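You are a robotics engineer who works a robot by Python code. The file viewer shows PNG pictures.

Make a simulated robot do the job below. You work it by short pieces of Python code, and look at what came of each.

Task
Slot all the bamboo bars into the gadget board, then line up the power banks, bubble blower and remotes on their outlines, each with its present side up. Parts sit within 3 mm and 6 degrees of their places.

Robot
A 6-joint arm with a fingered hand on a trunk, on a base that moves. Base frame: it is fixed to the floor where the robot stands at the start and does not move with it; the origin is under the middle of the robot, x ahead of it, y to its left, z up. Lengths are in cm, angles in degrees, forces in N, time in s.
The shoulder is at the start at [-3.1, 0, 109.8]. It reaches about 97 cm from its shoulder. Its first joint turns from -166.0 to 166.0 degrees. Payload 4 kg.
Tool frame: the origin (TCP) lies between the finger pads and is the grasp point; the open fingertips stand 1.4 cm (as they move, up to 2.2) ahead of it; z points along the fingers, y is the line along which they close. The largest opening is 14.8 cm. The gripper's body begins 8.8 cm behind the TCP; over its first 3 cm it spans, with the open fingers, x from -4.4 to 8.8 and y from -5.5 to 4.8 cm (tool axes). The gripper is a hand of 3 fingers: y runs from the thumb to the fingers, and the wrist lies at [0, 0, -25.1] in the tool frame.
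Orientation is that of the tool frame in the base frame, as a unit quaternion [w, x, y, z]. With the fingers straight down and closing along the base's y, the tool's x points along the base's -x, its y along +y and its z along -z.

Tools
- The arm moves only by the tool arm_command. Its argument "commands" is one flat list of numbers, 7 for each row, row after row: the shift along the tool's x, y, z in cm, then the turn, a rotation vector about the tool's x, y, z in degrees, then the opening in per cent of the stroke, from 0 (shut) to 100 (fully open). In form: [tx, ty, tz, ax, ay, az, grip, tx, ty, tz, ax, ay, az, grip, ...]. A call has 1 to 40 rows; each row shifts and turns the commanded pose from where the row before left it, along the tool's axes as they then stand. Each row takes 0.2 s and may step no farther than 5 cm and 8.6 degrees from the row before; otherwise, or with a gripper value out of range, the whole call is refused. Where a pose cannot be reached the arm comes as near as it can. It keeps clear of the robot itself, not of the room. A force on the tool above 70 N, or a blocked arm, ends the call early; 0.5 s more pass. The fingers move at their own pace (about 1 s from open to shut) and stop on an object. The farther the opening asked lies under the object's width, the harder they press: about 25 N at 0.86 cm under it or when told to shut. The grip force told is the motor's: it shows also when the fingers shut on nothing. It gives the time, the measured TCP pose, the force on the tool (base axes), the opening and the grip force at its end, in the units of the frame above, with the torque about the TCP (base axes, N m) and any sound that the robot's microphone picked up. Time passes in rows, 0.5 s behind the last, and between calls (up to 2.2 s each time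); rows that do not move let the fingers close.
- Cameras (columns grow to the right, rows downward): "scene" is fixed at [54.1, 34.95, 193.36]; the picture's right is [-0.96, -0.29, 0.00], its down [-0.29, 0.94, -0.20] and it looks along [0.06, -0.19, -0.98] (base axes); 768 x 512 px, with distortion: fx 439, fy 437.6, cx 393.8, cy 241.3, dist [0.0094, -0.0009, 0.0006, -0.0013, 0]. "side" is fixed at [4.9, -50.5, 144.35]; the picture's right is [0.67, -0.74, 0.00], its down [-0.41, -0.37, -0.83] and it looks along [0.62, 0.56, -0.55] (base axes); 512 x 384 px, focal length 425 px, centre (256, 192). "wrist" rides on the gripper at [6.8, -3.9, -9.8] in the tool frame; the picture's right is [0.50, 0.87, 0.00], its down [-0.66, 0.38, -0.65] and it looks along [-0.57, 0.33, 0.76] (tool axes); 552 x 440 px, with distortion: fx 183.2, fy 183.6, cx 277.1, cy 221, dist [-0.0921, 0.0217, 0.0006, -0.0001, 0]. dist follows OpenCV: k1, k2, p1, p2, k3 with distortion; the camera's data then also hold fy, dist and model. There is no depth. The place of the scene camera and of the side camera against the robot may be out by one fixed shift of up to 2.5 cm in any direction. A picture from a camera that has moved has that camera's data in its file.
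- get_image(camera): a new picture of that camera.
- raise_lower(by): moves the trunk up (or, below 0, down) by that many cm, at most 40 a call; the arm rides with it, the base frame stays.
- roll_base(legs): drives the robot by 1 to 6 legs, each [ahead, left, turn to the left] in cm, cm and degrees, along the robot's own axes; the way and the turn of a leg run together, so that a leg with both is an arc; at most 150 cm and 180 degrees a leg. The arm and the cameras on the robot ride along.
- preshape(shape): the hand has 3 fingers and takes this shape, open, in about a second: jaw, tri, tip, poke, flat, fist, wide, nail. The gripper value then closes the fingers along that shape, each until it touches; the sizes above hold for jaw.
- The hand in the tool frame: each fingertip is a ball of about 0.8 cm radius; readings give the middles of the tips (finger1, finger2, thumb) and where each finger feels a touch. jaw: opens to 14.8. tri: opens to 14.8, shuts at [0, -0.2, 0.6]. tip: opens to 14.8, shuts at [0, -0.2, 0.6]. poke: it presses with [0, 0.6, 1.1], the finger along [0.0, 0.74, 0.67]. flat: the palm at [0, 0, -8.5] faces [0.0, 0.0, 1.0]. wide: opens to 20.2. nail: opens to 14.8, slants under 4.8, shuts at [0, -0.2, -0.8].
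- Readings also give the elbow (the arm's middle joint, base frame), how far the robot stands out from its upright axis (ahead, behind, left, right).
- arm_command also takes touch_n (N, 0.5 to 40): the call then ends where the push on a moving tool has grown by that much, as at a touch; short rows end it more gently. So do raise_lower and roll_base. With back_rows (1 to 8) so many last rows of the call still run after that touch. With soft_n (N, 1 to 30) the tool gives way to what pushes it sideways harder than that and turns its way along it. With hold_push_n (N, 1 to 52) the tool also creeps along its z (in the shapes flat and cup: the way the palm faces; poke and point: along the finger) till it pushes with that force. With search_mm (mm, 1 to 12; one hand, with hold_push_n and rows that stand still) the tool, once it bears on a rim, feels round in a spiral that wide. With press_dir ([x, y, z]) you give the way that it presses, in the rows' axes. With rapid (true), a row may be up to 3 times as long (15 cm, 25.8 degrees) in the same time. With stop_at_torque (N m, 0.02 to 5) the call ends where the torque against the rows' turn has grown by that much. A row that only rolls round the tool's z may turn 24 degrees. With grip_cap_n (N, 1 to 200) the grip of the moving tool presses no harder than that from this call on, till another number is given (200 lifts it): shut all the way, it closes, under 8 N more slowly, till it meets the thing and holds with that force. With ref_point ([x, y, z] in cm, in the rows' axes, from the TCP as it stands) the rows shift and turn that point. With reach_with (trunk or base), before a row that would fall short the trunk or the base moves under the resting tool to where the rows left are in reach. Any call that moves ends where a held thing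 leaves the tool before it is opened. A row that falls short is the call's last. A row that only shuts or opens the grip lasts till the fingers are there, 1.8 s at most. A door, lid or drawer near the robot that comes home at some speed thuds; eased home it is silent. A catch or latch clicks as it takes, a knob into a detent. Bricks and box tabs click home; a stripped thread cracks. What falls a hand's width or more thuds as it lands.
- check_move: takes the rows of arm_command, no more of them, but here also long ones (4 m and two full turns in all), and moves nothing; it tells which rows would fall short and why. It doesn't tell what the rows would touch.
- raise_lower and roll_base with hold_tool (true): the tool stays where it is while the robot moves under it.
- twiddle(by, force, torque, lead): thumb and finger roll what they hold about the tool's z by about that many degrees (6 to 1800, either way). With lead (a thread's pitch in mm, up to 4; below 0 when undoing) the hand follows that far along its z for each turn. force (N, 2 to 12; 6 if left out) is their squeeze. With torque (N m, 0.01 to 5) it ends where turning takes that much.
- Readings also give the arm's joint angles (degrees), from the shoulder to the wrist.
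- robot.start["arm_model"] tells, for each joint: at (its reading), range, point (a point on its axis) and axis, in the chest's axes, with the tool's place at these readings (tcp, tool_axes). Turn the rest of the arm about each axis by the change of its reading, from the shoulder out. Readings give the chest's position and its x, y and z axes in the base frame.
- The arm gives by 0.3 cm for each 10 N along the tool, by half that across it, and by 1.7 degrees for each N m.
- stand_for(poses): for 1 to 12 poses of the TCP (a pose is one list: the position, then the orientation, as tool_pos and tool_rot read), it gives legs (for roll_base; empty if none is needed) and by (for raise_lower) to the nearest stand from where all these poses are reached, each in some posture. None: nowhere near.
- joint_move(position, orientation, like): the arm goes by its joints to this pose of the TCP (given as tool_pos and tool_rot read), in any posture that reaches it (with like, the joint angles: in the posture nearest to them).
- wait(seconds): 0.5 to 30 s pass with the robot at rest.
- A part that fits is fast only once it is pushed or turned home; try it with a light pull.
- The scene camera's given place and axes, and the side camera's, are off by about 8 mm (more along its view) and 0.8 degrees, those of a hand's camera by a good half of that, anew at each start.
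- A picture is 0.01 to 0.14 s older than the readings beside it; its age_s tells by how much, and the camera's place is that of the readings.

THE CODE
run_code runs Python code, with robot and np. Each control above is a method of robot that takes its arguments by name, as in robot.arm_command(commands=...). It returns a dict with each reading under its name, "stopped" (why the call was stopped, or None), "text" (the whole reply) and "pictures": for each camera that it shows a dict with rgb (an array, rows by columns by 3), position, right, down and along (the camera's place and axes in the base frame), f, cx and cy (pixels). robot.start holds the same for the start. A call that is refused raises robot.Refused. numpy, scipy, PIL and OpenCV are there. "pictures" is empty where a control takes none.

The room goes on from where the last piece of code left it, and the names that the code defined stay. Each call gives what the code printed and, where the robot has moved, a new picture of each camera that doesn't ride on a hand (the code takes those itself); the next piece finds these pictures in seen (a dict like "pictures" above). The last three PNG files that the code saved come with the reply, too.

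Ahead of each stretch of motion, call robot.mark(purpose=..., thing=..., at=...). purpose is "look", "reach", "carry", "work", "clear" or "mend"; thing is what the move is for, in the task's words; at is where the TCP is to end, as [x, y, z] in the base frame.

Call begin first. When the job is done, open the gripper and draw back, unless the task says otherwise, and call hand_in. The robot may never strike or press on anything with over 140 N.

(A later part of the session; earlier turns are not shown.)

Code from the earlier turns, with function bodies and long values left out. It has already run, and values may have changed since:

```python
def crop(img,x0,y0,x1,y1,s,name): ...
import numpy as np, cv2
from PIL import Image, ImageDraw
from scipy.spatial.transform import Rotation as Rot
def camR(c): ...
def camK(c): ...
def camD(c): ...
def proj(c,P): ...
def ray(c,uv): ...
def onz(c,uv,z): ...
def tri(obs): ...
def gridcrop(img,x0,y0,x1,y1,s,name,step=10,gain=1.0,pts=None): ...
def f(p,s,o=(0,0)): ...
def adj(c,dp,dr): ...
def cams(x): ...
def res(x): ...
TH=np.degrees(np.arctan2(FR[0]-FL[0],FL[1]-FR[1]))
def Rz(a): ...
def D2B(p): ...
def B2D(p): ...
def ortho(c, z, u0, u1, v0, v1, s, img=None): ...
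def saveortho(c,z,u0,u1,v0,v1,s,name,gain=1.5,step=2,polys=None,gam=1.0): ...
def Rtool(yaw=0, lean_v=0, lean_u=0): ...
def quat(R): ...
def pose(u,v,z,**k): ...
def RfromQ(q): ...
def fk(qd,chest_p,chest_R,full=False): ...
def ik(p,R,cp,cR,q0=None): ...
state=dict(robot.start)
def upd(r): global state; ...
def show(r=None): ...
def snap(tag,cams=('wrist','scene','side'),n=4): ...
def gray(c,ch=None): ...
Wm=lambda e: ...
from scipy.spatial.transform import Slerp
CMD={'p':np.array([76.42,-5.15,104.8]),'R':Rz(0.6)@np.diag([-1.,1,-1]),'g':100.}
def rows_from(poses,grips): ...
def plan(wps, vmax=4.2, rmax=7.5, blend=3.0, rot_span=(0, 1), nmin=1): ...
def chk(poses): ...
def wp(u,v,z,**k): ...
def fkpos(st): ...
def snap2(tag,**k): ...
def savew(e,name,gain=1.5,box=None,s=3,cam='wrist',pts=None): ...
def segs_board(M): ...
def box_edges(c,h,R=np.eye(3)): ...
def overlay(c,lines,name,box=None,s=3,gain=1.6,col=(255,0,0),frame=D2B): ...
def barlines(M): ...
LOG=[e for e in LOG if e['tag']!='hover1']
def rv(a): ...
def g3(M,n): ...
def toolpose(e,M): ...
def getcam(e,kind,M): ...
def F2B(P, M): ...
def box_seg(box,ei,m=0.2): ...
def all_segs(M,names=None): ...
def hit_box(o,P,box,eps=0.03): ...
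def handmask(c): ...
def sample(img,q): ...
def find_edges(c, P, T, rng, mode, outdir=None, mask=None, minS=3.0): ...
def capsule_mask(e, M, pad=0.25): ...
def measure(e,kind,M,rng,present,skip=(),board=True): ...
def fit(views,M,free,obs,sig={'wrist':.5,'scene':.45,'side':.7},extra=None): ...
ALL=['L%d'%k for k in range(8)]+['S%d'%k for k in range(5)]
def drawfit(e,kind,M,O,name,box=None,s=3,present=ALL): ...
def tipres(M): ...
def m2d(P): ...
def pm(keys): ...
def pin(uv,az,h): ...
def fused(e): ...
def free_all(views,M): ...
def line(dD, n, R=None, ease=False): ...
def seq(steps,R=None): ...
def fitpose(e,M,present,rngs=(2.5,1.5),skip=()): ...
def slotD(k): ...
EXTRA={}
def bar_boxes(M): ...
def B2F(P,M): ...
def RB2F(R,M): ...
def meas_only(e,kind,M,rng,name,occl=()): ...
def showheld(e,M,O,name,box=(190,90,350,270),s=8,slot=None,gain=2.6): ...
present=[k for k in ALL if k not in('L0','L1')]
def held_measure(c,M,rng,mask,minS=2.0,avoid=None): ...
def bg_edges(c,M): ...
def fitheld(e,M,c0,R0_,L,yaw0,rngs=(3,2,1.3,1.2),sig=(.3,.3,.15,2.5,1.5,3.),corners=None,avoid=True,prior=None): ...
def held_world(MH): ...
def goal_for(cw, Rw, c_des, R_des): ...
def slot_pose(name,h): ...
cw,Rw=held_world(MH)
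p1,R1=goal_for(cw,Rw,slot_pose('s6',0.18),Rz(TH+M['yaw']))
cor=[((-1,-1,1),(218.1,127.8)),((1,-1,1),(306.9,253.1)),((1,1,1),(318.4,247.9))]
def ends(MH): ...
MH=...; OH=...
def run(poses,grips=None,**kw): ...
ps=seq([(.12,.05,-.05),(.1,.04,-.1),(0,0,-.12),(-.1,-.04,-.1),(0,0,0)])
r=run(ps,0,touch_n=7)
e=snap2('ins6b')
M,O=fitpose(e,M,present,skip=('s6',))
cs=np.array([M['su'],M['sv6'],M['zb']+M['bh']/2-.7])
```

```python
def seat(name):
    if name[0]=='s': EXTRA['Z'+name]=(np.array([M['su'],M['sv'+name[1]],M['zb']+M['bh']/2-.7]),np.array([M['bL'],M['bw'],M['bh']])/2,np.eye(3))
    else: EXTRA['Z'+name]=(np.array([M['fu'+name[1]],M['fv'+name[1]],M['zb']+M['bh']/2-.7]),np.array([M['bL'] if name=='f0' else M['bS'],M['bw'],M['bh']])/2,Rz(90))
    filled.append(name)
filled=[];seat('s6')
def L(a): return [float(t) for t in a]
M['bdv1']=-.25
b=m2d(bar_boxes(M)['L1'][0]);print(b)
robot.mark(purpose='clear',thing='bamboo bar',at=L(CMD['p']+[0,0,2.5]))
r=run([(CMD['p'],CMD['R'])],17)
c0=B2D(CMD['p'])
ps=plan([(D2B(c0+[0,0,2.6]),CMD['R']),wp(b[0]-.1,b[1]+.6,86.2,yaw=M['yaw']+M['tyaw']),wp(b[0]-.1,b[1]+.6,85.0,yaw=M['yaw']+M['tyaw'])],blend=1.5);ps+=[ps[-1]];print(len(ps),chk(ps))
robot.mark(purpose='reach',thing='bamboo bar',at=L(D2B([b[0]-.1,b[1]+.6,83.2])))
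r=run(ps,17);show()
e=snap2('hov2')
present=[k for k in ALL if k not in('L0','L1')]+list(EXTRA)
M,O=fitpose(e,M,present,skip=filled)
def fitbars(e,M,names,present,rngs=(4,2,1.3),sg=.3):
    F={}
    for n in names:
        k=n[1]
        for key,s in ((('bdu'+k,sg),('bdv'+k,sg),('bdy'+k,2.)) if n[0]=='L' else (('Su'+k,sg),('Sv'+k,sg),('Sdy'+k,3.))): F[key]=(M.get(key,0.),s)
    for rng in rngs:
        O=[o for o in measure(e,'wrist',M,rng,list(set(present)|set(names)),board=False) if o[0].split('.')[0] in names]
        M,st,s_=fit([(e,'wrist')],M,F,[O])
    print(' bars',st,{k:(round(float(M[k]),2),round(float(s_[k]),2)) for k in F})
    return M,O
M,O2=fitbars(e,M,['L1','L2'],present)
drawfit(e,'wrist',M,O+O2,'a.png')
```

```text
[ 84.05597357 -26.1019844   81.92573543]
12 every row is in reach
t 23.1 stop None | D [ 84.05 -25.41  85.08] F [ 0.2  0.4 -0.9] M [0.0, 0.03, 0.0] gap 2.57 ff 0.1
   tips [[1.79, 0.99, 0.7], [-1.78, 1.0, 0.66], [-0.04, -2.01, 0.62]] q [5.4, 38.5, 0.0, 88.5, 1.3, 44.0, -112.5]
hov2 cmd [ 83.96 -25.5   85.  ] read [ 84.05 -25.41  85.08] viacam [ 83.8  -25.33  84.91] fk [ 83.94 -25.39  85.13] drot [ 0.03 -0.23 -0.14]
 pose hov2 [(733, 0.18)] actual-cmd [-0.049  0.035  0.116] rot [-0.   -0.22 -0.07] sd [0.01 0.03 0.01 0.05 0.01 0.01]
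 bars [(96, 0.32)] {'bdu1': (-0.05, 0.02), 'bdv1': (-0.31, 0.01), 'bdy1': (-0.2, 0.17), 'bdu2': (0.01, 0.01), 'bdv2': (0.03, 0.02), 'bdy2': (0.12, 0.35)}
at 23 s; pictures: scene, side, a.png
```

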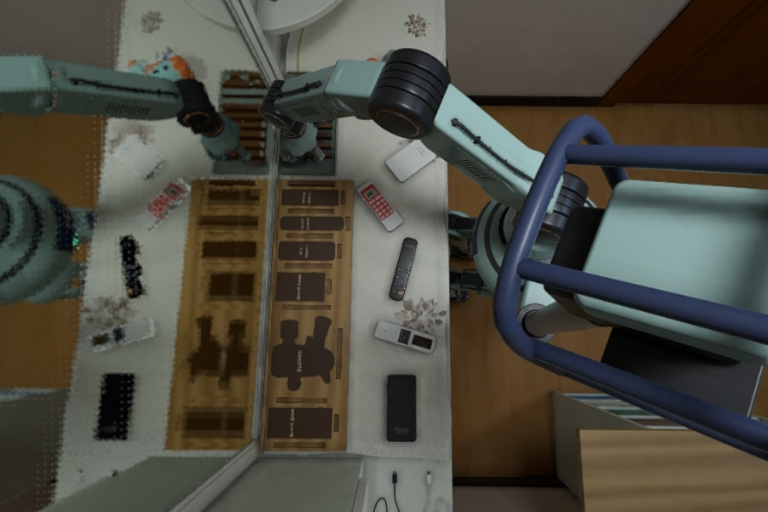

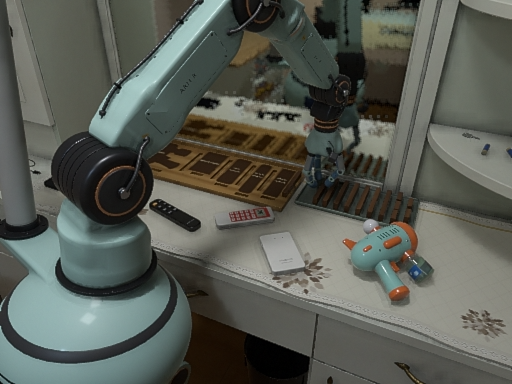

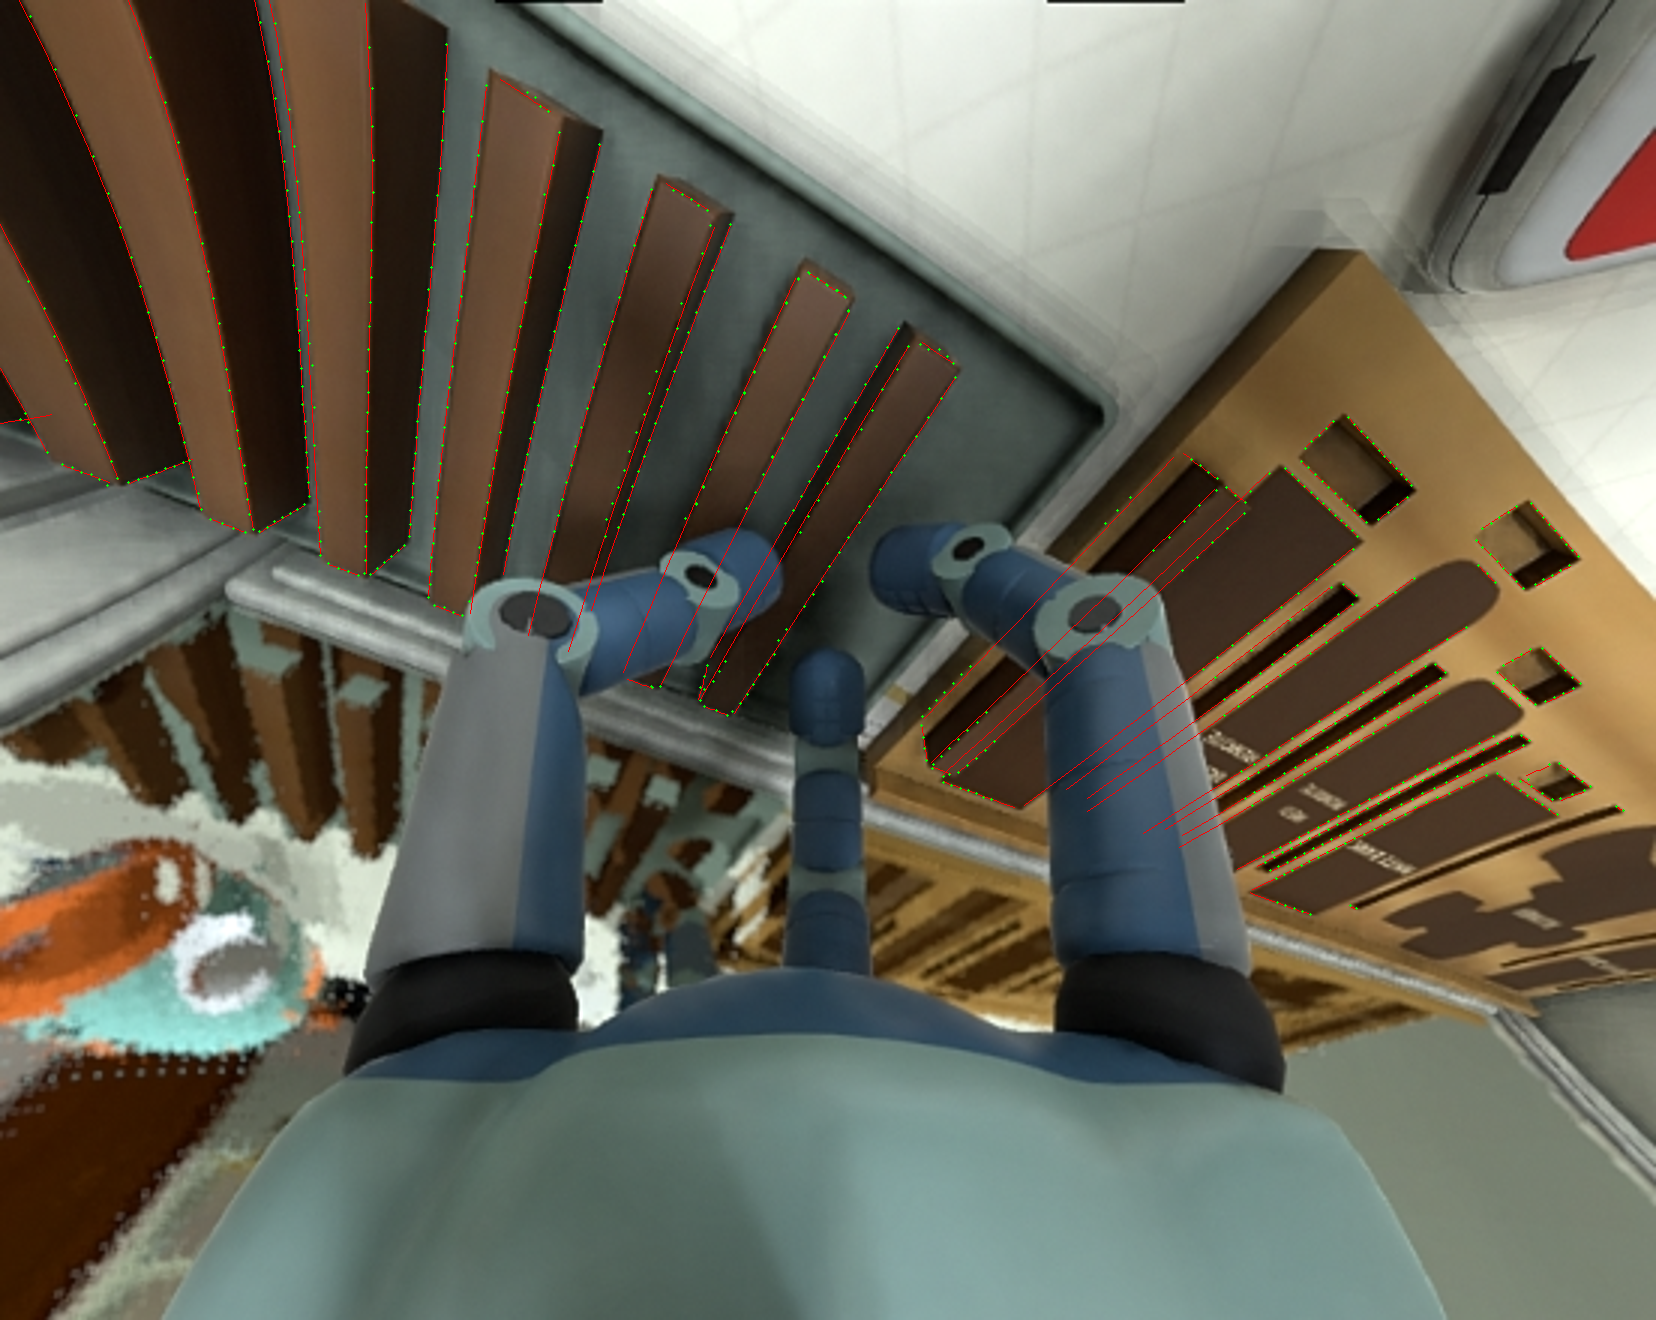

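```python
def offs(e): return g3(M,e['tag']+'_p')
def descend_grasp(e,u,v_thumb,z=83.25,side=.25,R=None,cap=7,g0=17):
    # from the hover: thumb into the gap, then slanting down away from the neighbour; positions are true ones
    o=offs(e);R=CMD['R'] if R is None else R;th=B2D(R@np.array(state['fingertips'][2]))
    v=v_thumb-th[1]
    W=[(u,v,z+1.2),(u,v,z+.85),(u,v,z+.55),(u,v+side*.2,z+.33),(u,v+side*.6,z+.14),(u,v+side,z)]
    ps=[(D2B(w)-o,R) for w in W]
    return run(ps,g0,touch_n=6,grip_cap_n=cap)
B=bar_boxes(M);b1=m2d(B['L1'][0]);b2=m2d(B['L2'][0])
r=descend_grasp(e,b1[0]-.05,(b1[1]+b2[1])/2+.02);show();print(r.get('touch'))
e=snap2('g2a',cams=('wrist',),n=2)
savew(e,'a.png',2.6,(190,70,350,260),6)
if not r['stopped']:
    r=run([(CMD['p'],CMD['R'])]*3,0);show();print(r.get('touch'))
    e=snap2('g2b',cams=('wrist',),n=2)
    savew(e,'b.png',2.6,(190,70,350,260),6)
```

```text
t 24.8 stop None | D [ 84.06 -25.02  83.17] F [-0.4 -0.2 -0.5] M [-0.05, 0.0, 0.0] gap 2.57 ff 0.1
   tips [[1.79, 0.99, 0.7], [-1.78, 1.0, 0.66], [-0.04, -2.01, 0.62]] q [5.0, 40.6, 0.0, 88.5, 1.3, 41.9, -112.0]
None
g2a cmd [ 84.01 -25.17  83.13] read [ 84.06 -25.02  83.17] viacam [ 83.82 -25.14  83.01] fk [ 84.03 -25.02  83.05] drot [ 0.03 -0.23 -0.27]
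t 26.1 stop None | D [ 84.07 -25.02  83.17] F [-0.2  0.3 -0.2] M [0.03, 0.01, 0.01] gap 1.51 ff 7.5
   tips [[0.81, 0.69, 0.47], [-0.83, 0.81, 0.36], [0.0, -1.6, 0.67]] q [5.0, 40.6, 0.0, 88.5, 1.3, 41.9, -112.0]
[[0.66, 0.24, 0.4], [-0.85, 0.22, 0.39], [-0.04, -1.02, 0.6]]
g2b cmd [ 84.01 -25.17  83.13] read [ 84.07 -25.02  83.17] viacam [ 83.83 -25.14  83.  ] fk [ 84.04 -25.02  83.05] drot [ 0.03 -0.23 -0.27]
at 26 s; pictures: scene, side, a.png, b.png
```

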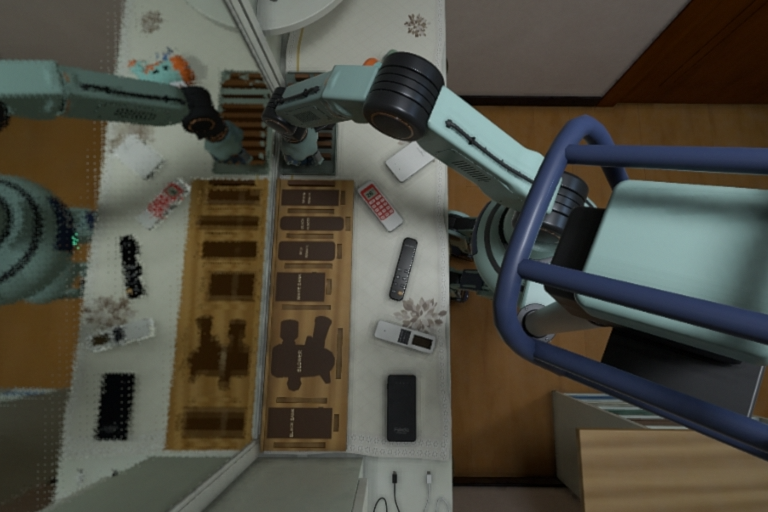

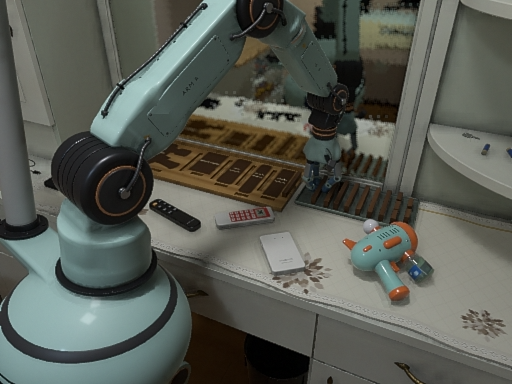

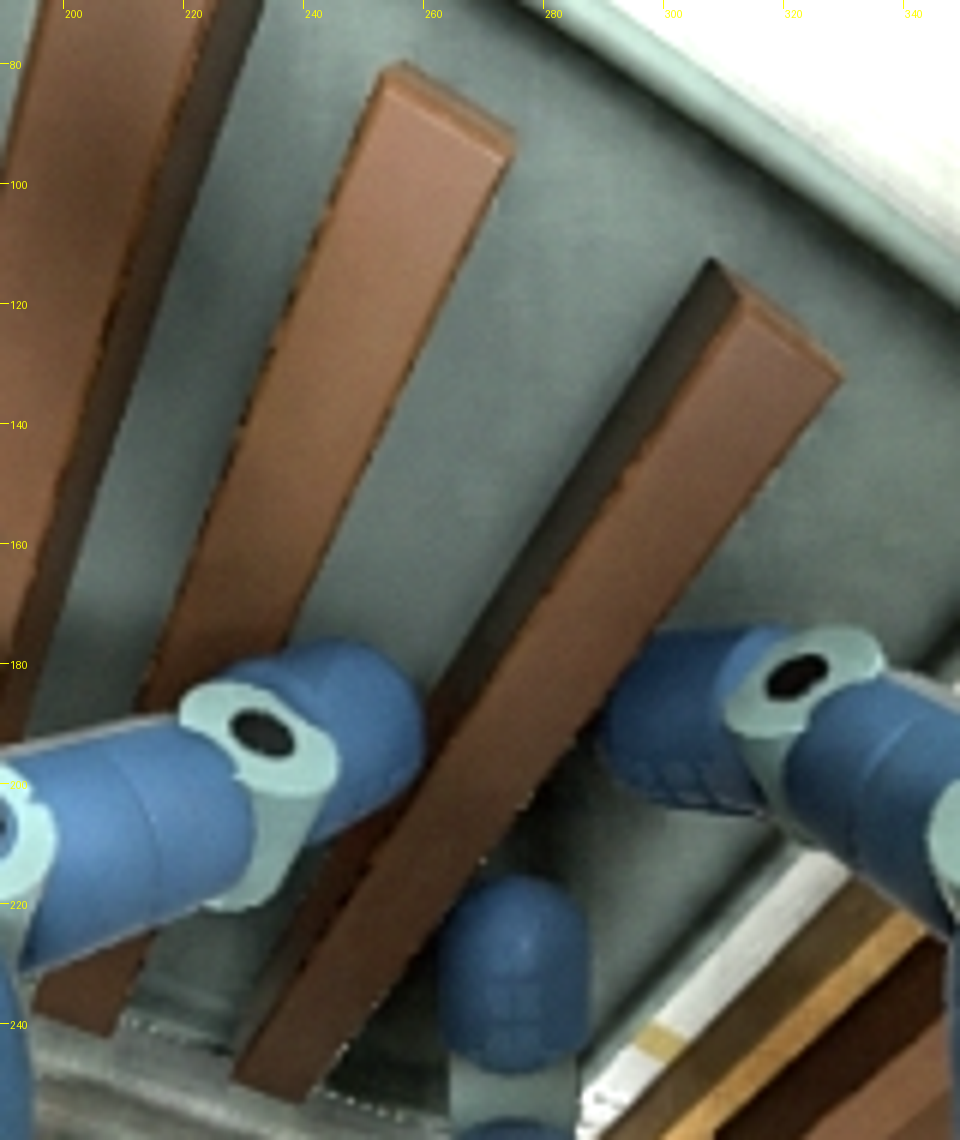

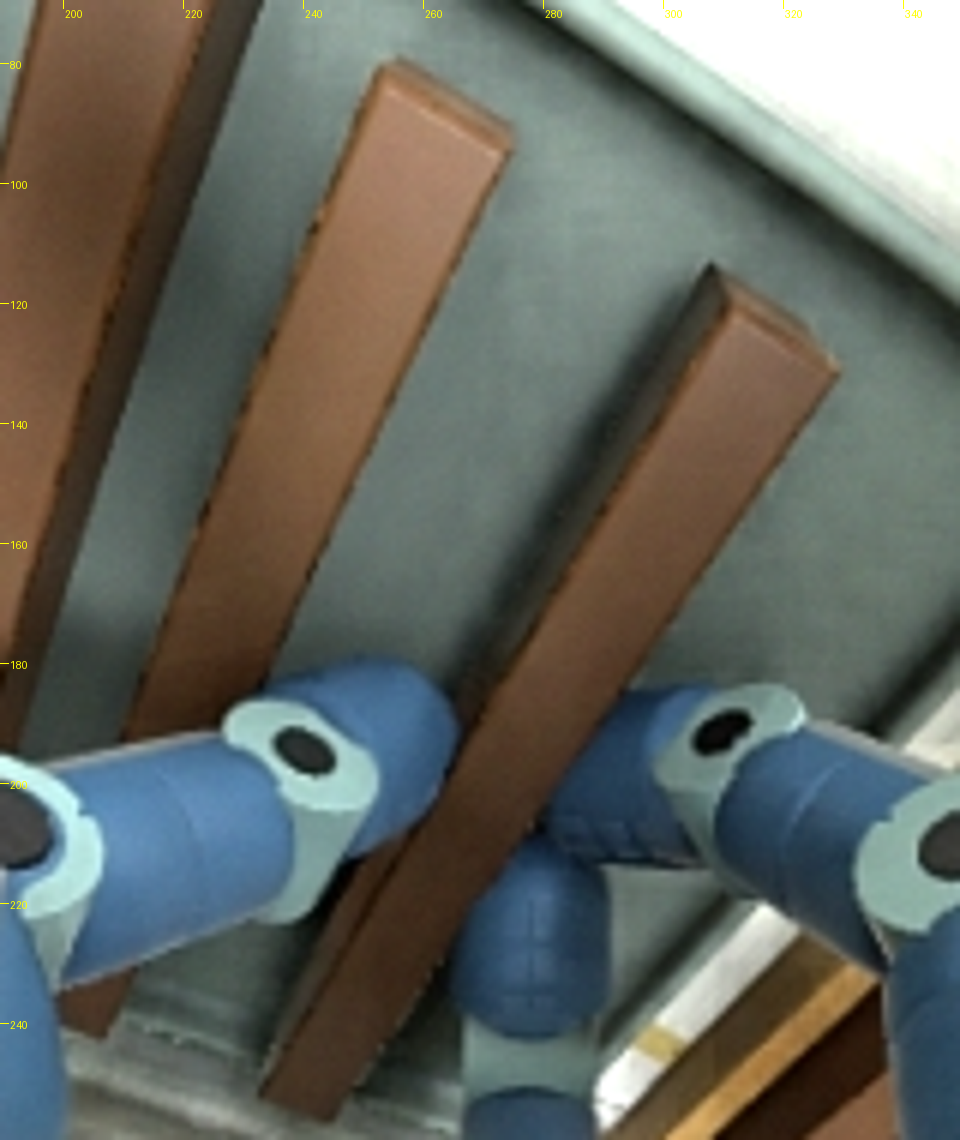

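```python
def guess_held(e,M,u_c):
    # bar pose from the touch points: lateral place and heading; u_c = centre along the bar (model frame)
    pa,Ra=toolpose(e,M);T=np.array(e['state']['fingertips']);y=((T[0,1]+T[1,1])/2+T[2,1])/2
    ang=np.degrees(np.arctan2(T[0,1]-T[1,1],T[0,0]-T[1,0]))
    c=B2F(pa+Ra@np.array([0,y,0]),M);return np.array([u_c,c[1],M['zt']-M['bh']/2+.08]),Rz(-0.7*ang)
def track(e,M,c0,R0_,Lb,yaw0,**k):
    # several starts, keep the one with the best edge support
    best=None;import io,contextlib
    for dy in k.pop('dys',(0,-2,2)):
      for dr in k.get('drs',(0,)):
        with contextlib.redirect_stdout(io.StringIO()) as s_:
            MH,OH=fitheld(e,M,c0,Rz(dy)@R0_@rv([dr,0,0]),Lb,yaw0,**{a:b for a,b in k.items() if a!='drs'})
        c=getcam(e,'wrist',MH);S=all_segs(MH,set(o[0] for o in OH));sc_=0
        for nme,t,q,n in OH:
            r_=np.sum((proj(c,F2B(S[nme][0]+t[:,None]*(S[nme][1]-S[nme][0]),MH))-q)*n,1);sc_+=np.exp(-.5*(r_/.35)**2).sum()*(1 if len(t)>8 else 2)
        if best is None or sc_>best[0]: best=(sc_,MH,OH,s_.getvalue())
    print('score %.0f'%best[0],best[3].strip());return best[1],best[2]
present=[k for k in ALL if k not in('L0','L1','L2')]+list(EXTRA)
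M,O=fitpose(e,M,present,skip=filled)
c0,R0_=guess_held(e,M,M['bu']);print(c0)
MH,OH=track(e,M,c0,R0_,M['bL'],0,sig=(.3,.2,.15,5,2,3),avoid=False)
showheld(e,MH,OH,'a.png',s=6,box=(210,95,350,270))
```

```text
pose g2b [(712, 0.18)] actual-cmd [ 0.006 -0.021 -0.074] rot [-0.03 -0.19 -0.17] sd [0.01 0.03 0.   0.05 0.   0.02]
[ 83.89199038 -25.62656745  82.00573543]
score 82 held [(101, 0.28)] c [ 83.88  -25.737  82.136] roll,pitch,yaw [-3.83  1.45  1.66] sd [0.01 0.02 0.05 0.78 0.37 0.18] [('H.0', 19), ('H.1', 30), ('H.3', 23), ('H.4', 6), ('H.5', 7), ('H.7', 4), ('H.9', 6), ('H.10', 6)]
at 26 s; pictures: a.png
```

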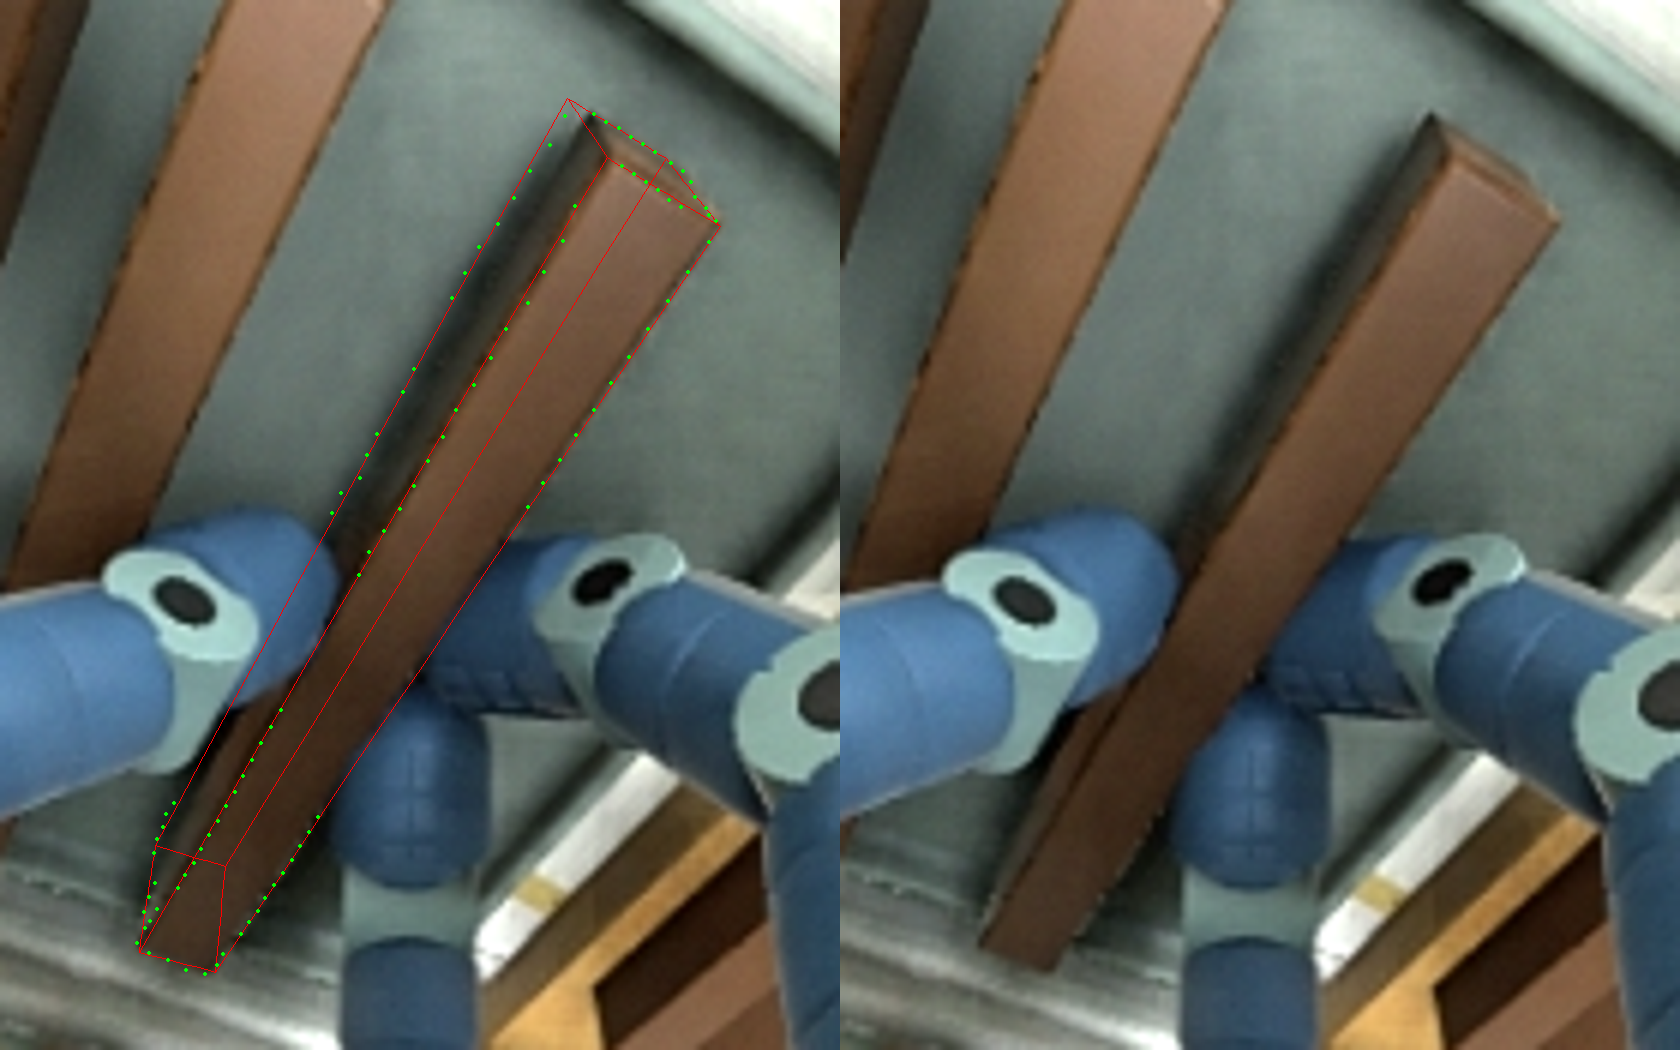

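```python
def guess_held(e,M,u_c):
    pa,Ra=toolpose(e,M);T=np.array(e['state']['fingertips']);y=((T[0,1]+T[1,1])/2+T[2,1])/2
    ang=np.degrees(np.arctan2(T[0,1]-T[1,1],T[0,0]-T[1,0]));roll=np.degrees(np.arctan2(T[2,2]-(T[0,2]+T[1,2])/2,2.37))
    c=B2F(pa+Ra@np.array([0,y+np.radians(roll)*.6,0]),M);return np.array([u_c,c[1],M['zt']-M['bh']/2+.1]),Rz(-0.5*ang)@rv([roll,0,0])
c0,R0_=guess_held(e,M,M['bu']);print(c0)
MH,OH=track(e,M,c0,R0_,M['bL'],0,sig=(.3,.2,.15,2,2,3),avoid=False,rngs=(2,1.3,1.2),dys=(0,-1.5,1.5))
showheld(e,MH,OH,'a.png',s=6,box=(210,95,350,270))
def inhand(e,MH):
    cw,Rw=held_world(MH);pa,Ra=toolpose(e,MH);return Ra.T@(cw-pa),Ra.T@Rw
def tool_for(HB,c_des,R_des,off=np.zeros(3)):
    R=R_des@HB[1].T;return c_des-R@HB[0]-off,R
HB=inhand(e,MH);print(HB[0])
def Rbar(yaw=0,pitch=0,roll=0): return Rz(TH+M['yaw']+yaw)@rv([0,pitch,0])@rv([roll,0,0])
def carry(HB,name,yaw=0,h=.55,zlift=3.2,pitch=1.2,roll=0,du=-.15,via=None):
    Rd=Rbar(yaw,pitch,roll);cd=slot_pose(name,h)+Rbar(yaw)@np.array([du,0,0]);g=tool_for(HB,cd,Rd,np.array([0,0.05,0.05]))
    up=(CMD['p']+[0,0,zlift],CMD['R']);top=(np.r_[g[0][:2],max(up[0][2],g[0][2]+2)],g[1])
    ps=plan([up]+(via or [])+[top,g],blend=2.0);ps+=[ps[-1]]*2;print(len(ps),chk(ps))
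    robot.mark(purpose='carry',thing='bamboo bar',at=L(g[0]-[0,0,h+.7]))
    return run(ps,0)
```

```text
[ 83.89199038 -25.56225901  82.02573543]
score 79 held [(95, 0.31)] c [ 83.885 -25.622  82.149] roll,pitch,yaw [6.   1.46 1.15] sd [0.01 0.02 0.05 0.69 0.41 0.17] [('H.0', 18), ('H.1', 24), ('H.3', 24), ('H.4', 7), ('H.5', 7), ('H.7', 5), ('H.9', 3), ('H.10', 7)]
[-0.02936149 -0.42024203  0.91188119]
at 26 s; pictures: a.png
```

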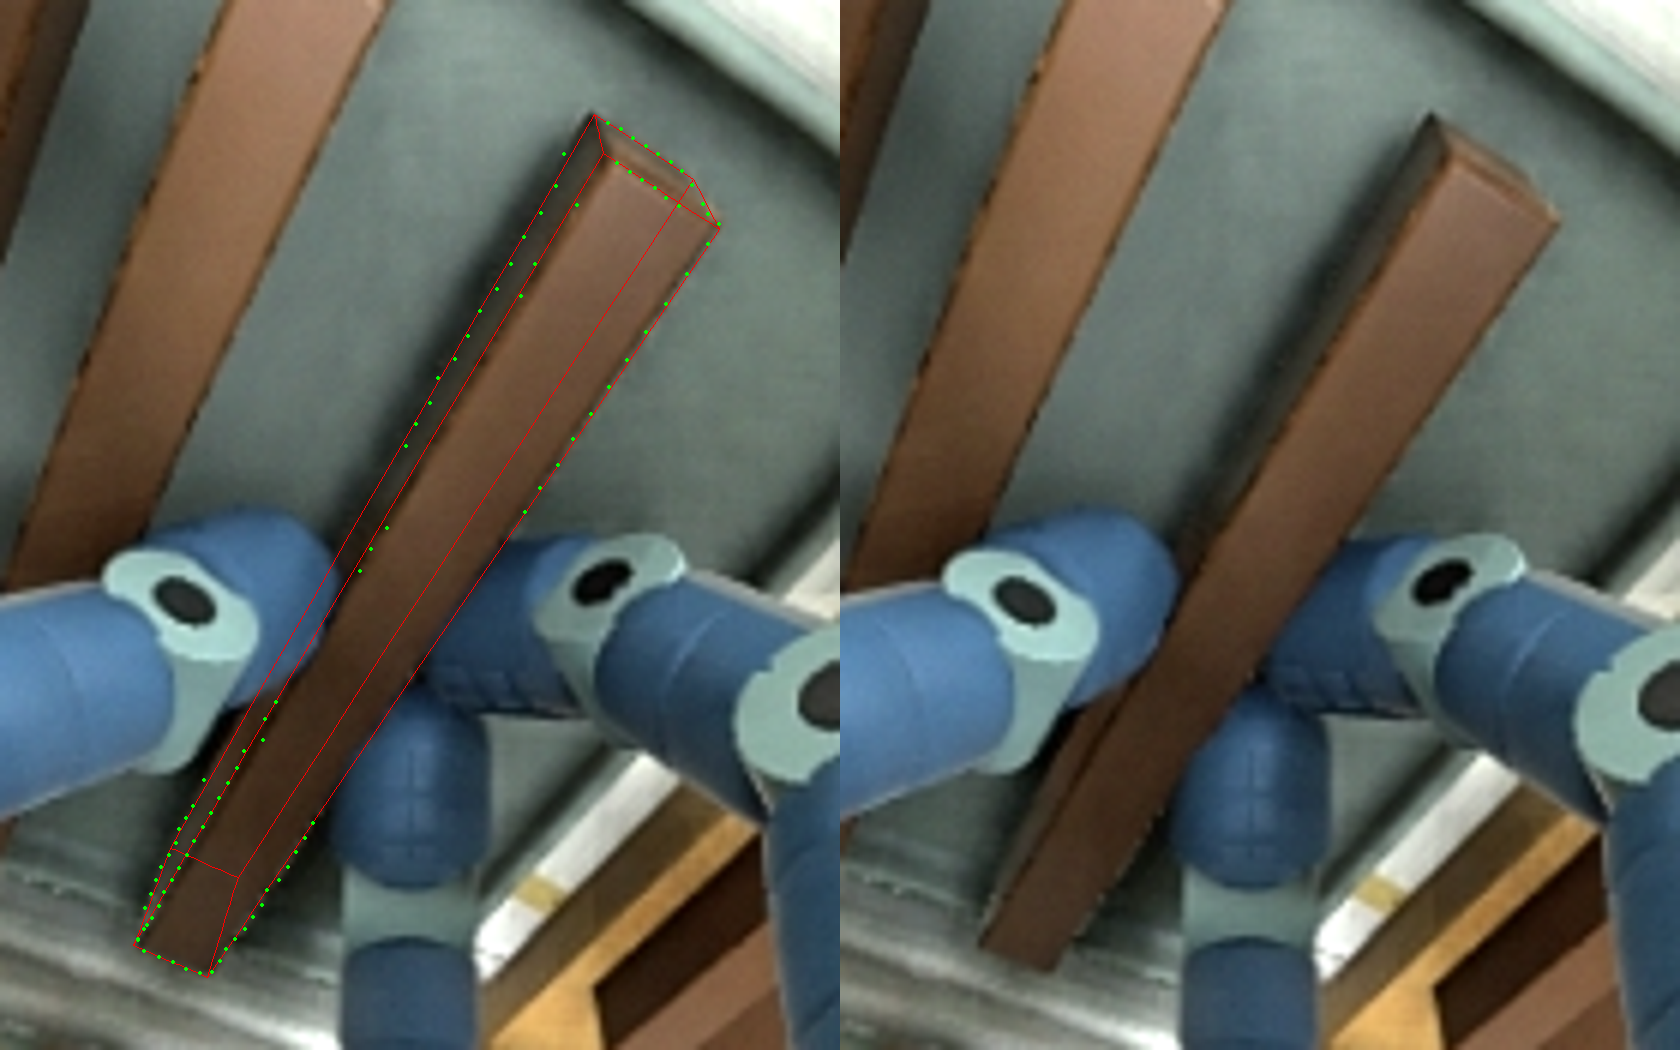

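```python
gone=['L0','L1']
r=carry(HB,'s5');show()
def check_over(tag,HB,name,Lb,yaw=0,show_=True,**k):
    global M
    e=snap2(tag,cams=('wrist','side'))
    M,O=fitpose(e,M,[k_ for k_ in ALL if k_ not in gone and k_ not in moved]+list(EXTRA),skip=filled+[name])
    pa,Ra=toolpose(e,M);kw=dict(sig=(.15,.1,.1,1.,1.,2.),rngs=(1.6,1.2,1.0),dys=(0,-1.2,1.2));kw.update(k)
    MH,OH=track(e,M,B2F(pa+Ra@HB[0],M),RB2F(Ra@HB[1],M),Lb,yaw,**kw)
    sp=B2F(slot_pose(name,0),M);print('  off slot',np.round(g3(MH,'H')-sp,3),'predicted',np.round(B2F(pa+Ra@HB[0],M)-sp,3),np.round(np.degrees(Rot.from_matrix(Rz(-yaw)@RB2F(Ra@HB[1],M)).as_rotvec()),2))
    if show_: showheld(e,MH,OH,'a.png',s=6,box=(210,95,350,270))
    return e,MH,OH
moved=['L2']
e,MH,OH=check_over('over5',HB,'s5',M['bL'])
```

```text
9 every row is in reach
t 28.0 stop None | D [ 82.55 -10.17  84.23] F [-0.3  0.4  0.1] M [-0.02, 0.0, -0.01] gap 1.47 ff 6.8
   tips [[0.58, 0.65, 0.42], [-0.84, 0.64, 0.29], [0.0, -1.6, 0.67]] q [-13.0, 33.7, 0.0, 101.5, -13.6, 36.3, -81.0]
over5 cmd [ 82.47 -10.43  84.19] read [ 82.55 -10.17  84.23] viacam [ 82.41 -10.1   84.15] fk [ 82.41 -10.12  84.3 ] drot [-0.08  0.19 -0.17]
 pose over5 [(512, 0.13)] actual-cmd [-0.1    0.079  0.111] rot [ 0.01  0.14 -0.14] sd [0.01 0.04 0.01 0.08 0.01 0.02]
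score 83 held [(89, 0.23)] c [ 82.294 -10.893  83.375] roll,pitch,yaw [-0.33 -0.11 -2.01] sd [0.01 0.01 0.04 0.57 0.38 0.16] [('H.0', 19), ('H.1', 33), ('H.3', 11), ('H.4', 7), ('H.5', 8), ('H.7', 5), ('H.9', 2), ('H.10', 4)]
  off slot [-0.262  0.009  0.551] predicted [-0.268  0.032  0.611] [ 0.02  1.34 -0.14]
at 28 s; pictures: scene, side, a.png
```

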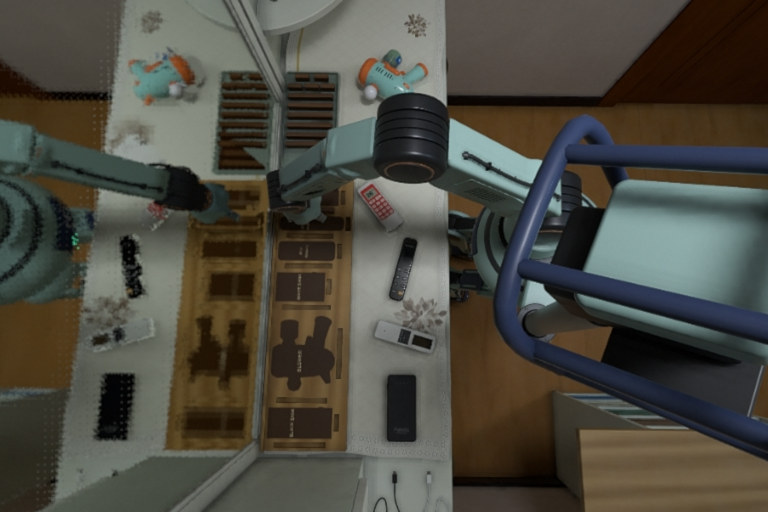

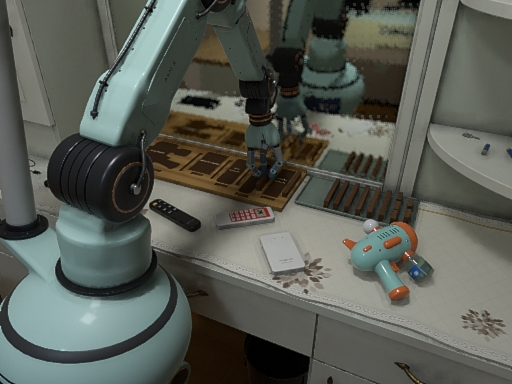

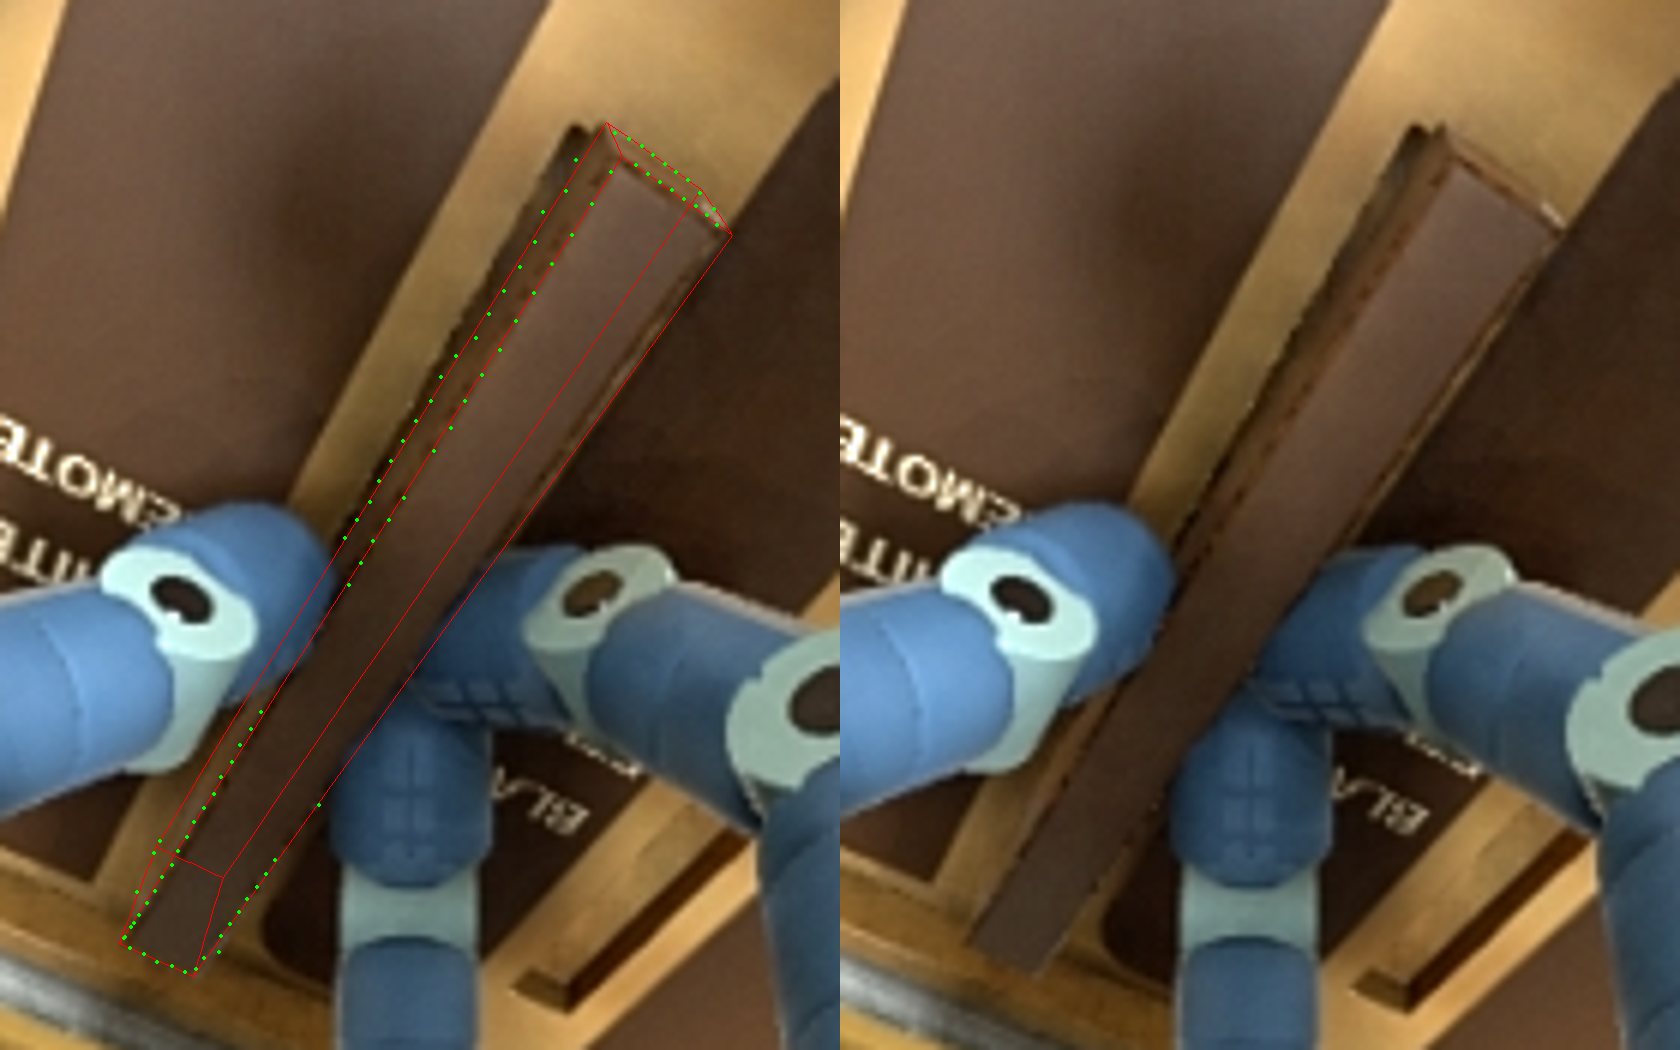

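```python
def insert(e,MH,name,yaw=0,pitch=1.3,du=-.17,roll=0,tn=8,sgn=1,deep=.78):
    HBn=inhand(e,MH);o=offs(e);ax=Rbar(yaw)[:,0]*sgn
    def P(h,d,pt): return tool_for(HBn,slot_pose(name,h)+ax*d,Rbar(yaw,pt*sgn,roll),o)
    cur=B2F(held_world(MH)[0],M)[2]-M['zb']-M['bh']/2
    ps=[P(max(.33,(cur+.33)/2),du,pitch),P(.27,du,pitch),P(.1,du,pitch),P(-.1,du,pitch),P(-.3,du,pitch),P(-.4,0.,pitch),P(-.5,.16,pitch*.6),P(-.66,.12,0),P(-deep,0,0)]
    robot.mark(purpose='carry',thing='bamboo bar',at=L(ps[-1][0]))
    r=run(ps,0,touch_n=tn);show();print(r.get('touch'));return r
def check_seat(tag,name,Lb,yaw=0,box=(210,95,350,270)):
    global M
    e=snap2(tag,cams=('wrist','side'))
    M,O=fitpose(e,M,[k_ for k_ in ALL if k_ not in gone and k_ not in moved]+list(EXTRA),skip=filled+[name])
    cs=B2F(slot_pose(name,-.7),M);c=getcam(e,'wrist',M);Ln=box_edges(cs,np.array([Lb,M['bw'],M['bh']])/2,Rz(yaw))
    top=[l for l in Ln if min(l[0][2],l[1][2])>cs[2]]
    im=overlay(c,top,None,box,6,gain=2.6,frame=lambda P:F2B(P,M))
    raw=Image.fromarray(np.clip(c['rgb'][box[1]:box[3],box[0]:box[2]]*2.6,0,255).astype(np.uint8)).resize(im.size,Image.BICUBIC)
    o=Image.new('RGB',(im.size[0]*2,im.size[1]));o.paste(im,(0,0));o.paste(raw,(im.size[0],0));o.save('a.png')
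    return e
r=insert(e,MH,'s5')
e=check_seat('in5','s5',M['bL'])
```

```text
STOPPED: stopped in row 9: the force on the tool changed by as much as was asked; the commanded pose now lies on the row's line, as far along as the tool got
t 30.7 stop stopped in row 9: the force on the tool changed by as much as was asked; the commanded pose now lies on the row's line, as far along as the tool got | D [ 82.86 -10.47  83.4 ] F [ 0.2 -0.4  3.1] M [0.0, 0.0, 0.01] gap 1.51 ff 6.9
   tips [[0.58, 0.71, 0.32], [-0.72, 0.8, 0.36], [0.0, -1.6, 0.67]] q [-12.5, 35.4, 0.0, 100.4, -12.9, 35.6, -83.9]
[[0.39, 0.29, 0.41], [-0.57, 0.42, 0.32], [0.01, -1.05, 0.54]]
in5 cmd [ 82.75 -10.45  83.23] read [ 82.86 -10.47  83.4 ] viacam [ 82.62 -10.33  83.1 ] fk [ 82.83 -10.36  83.17] drot [ 0.3  -0.99 -0.19]
 pose in5 [(497, 0.14)] actual-cmd [-0.2    0.021 -0.015] rot [ 0.09 -1.05 -0.52] sd [0.   0.04 0.01 0.07 0.01 0.02]
at 31 s; pictures: scene, side, a.png
```

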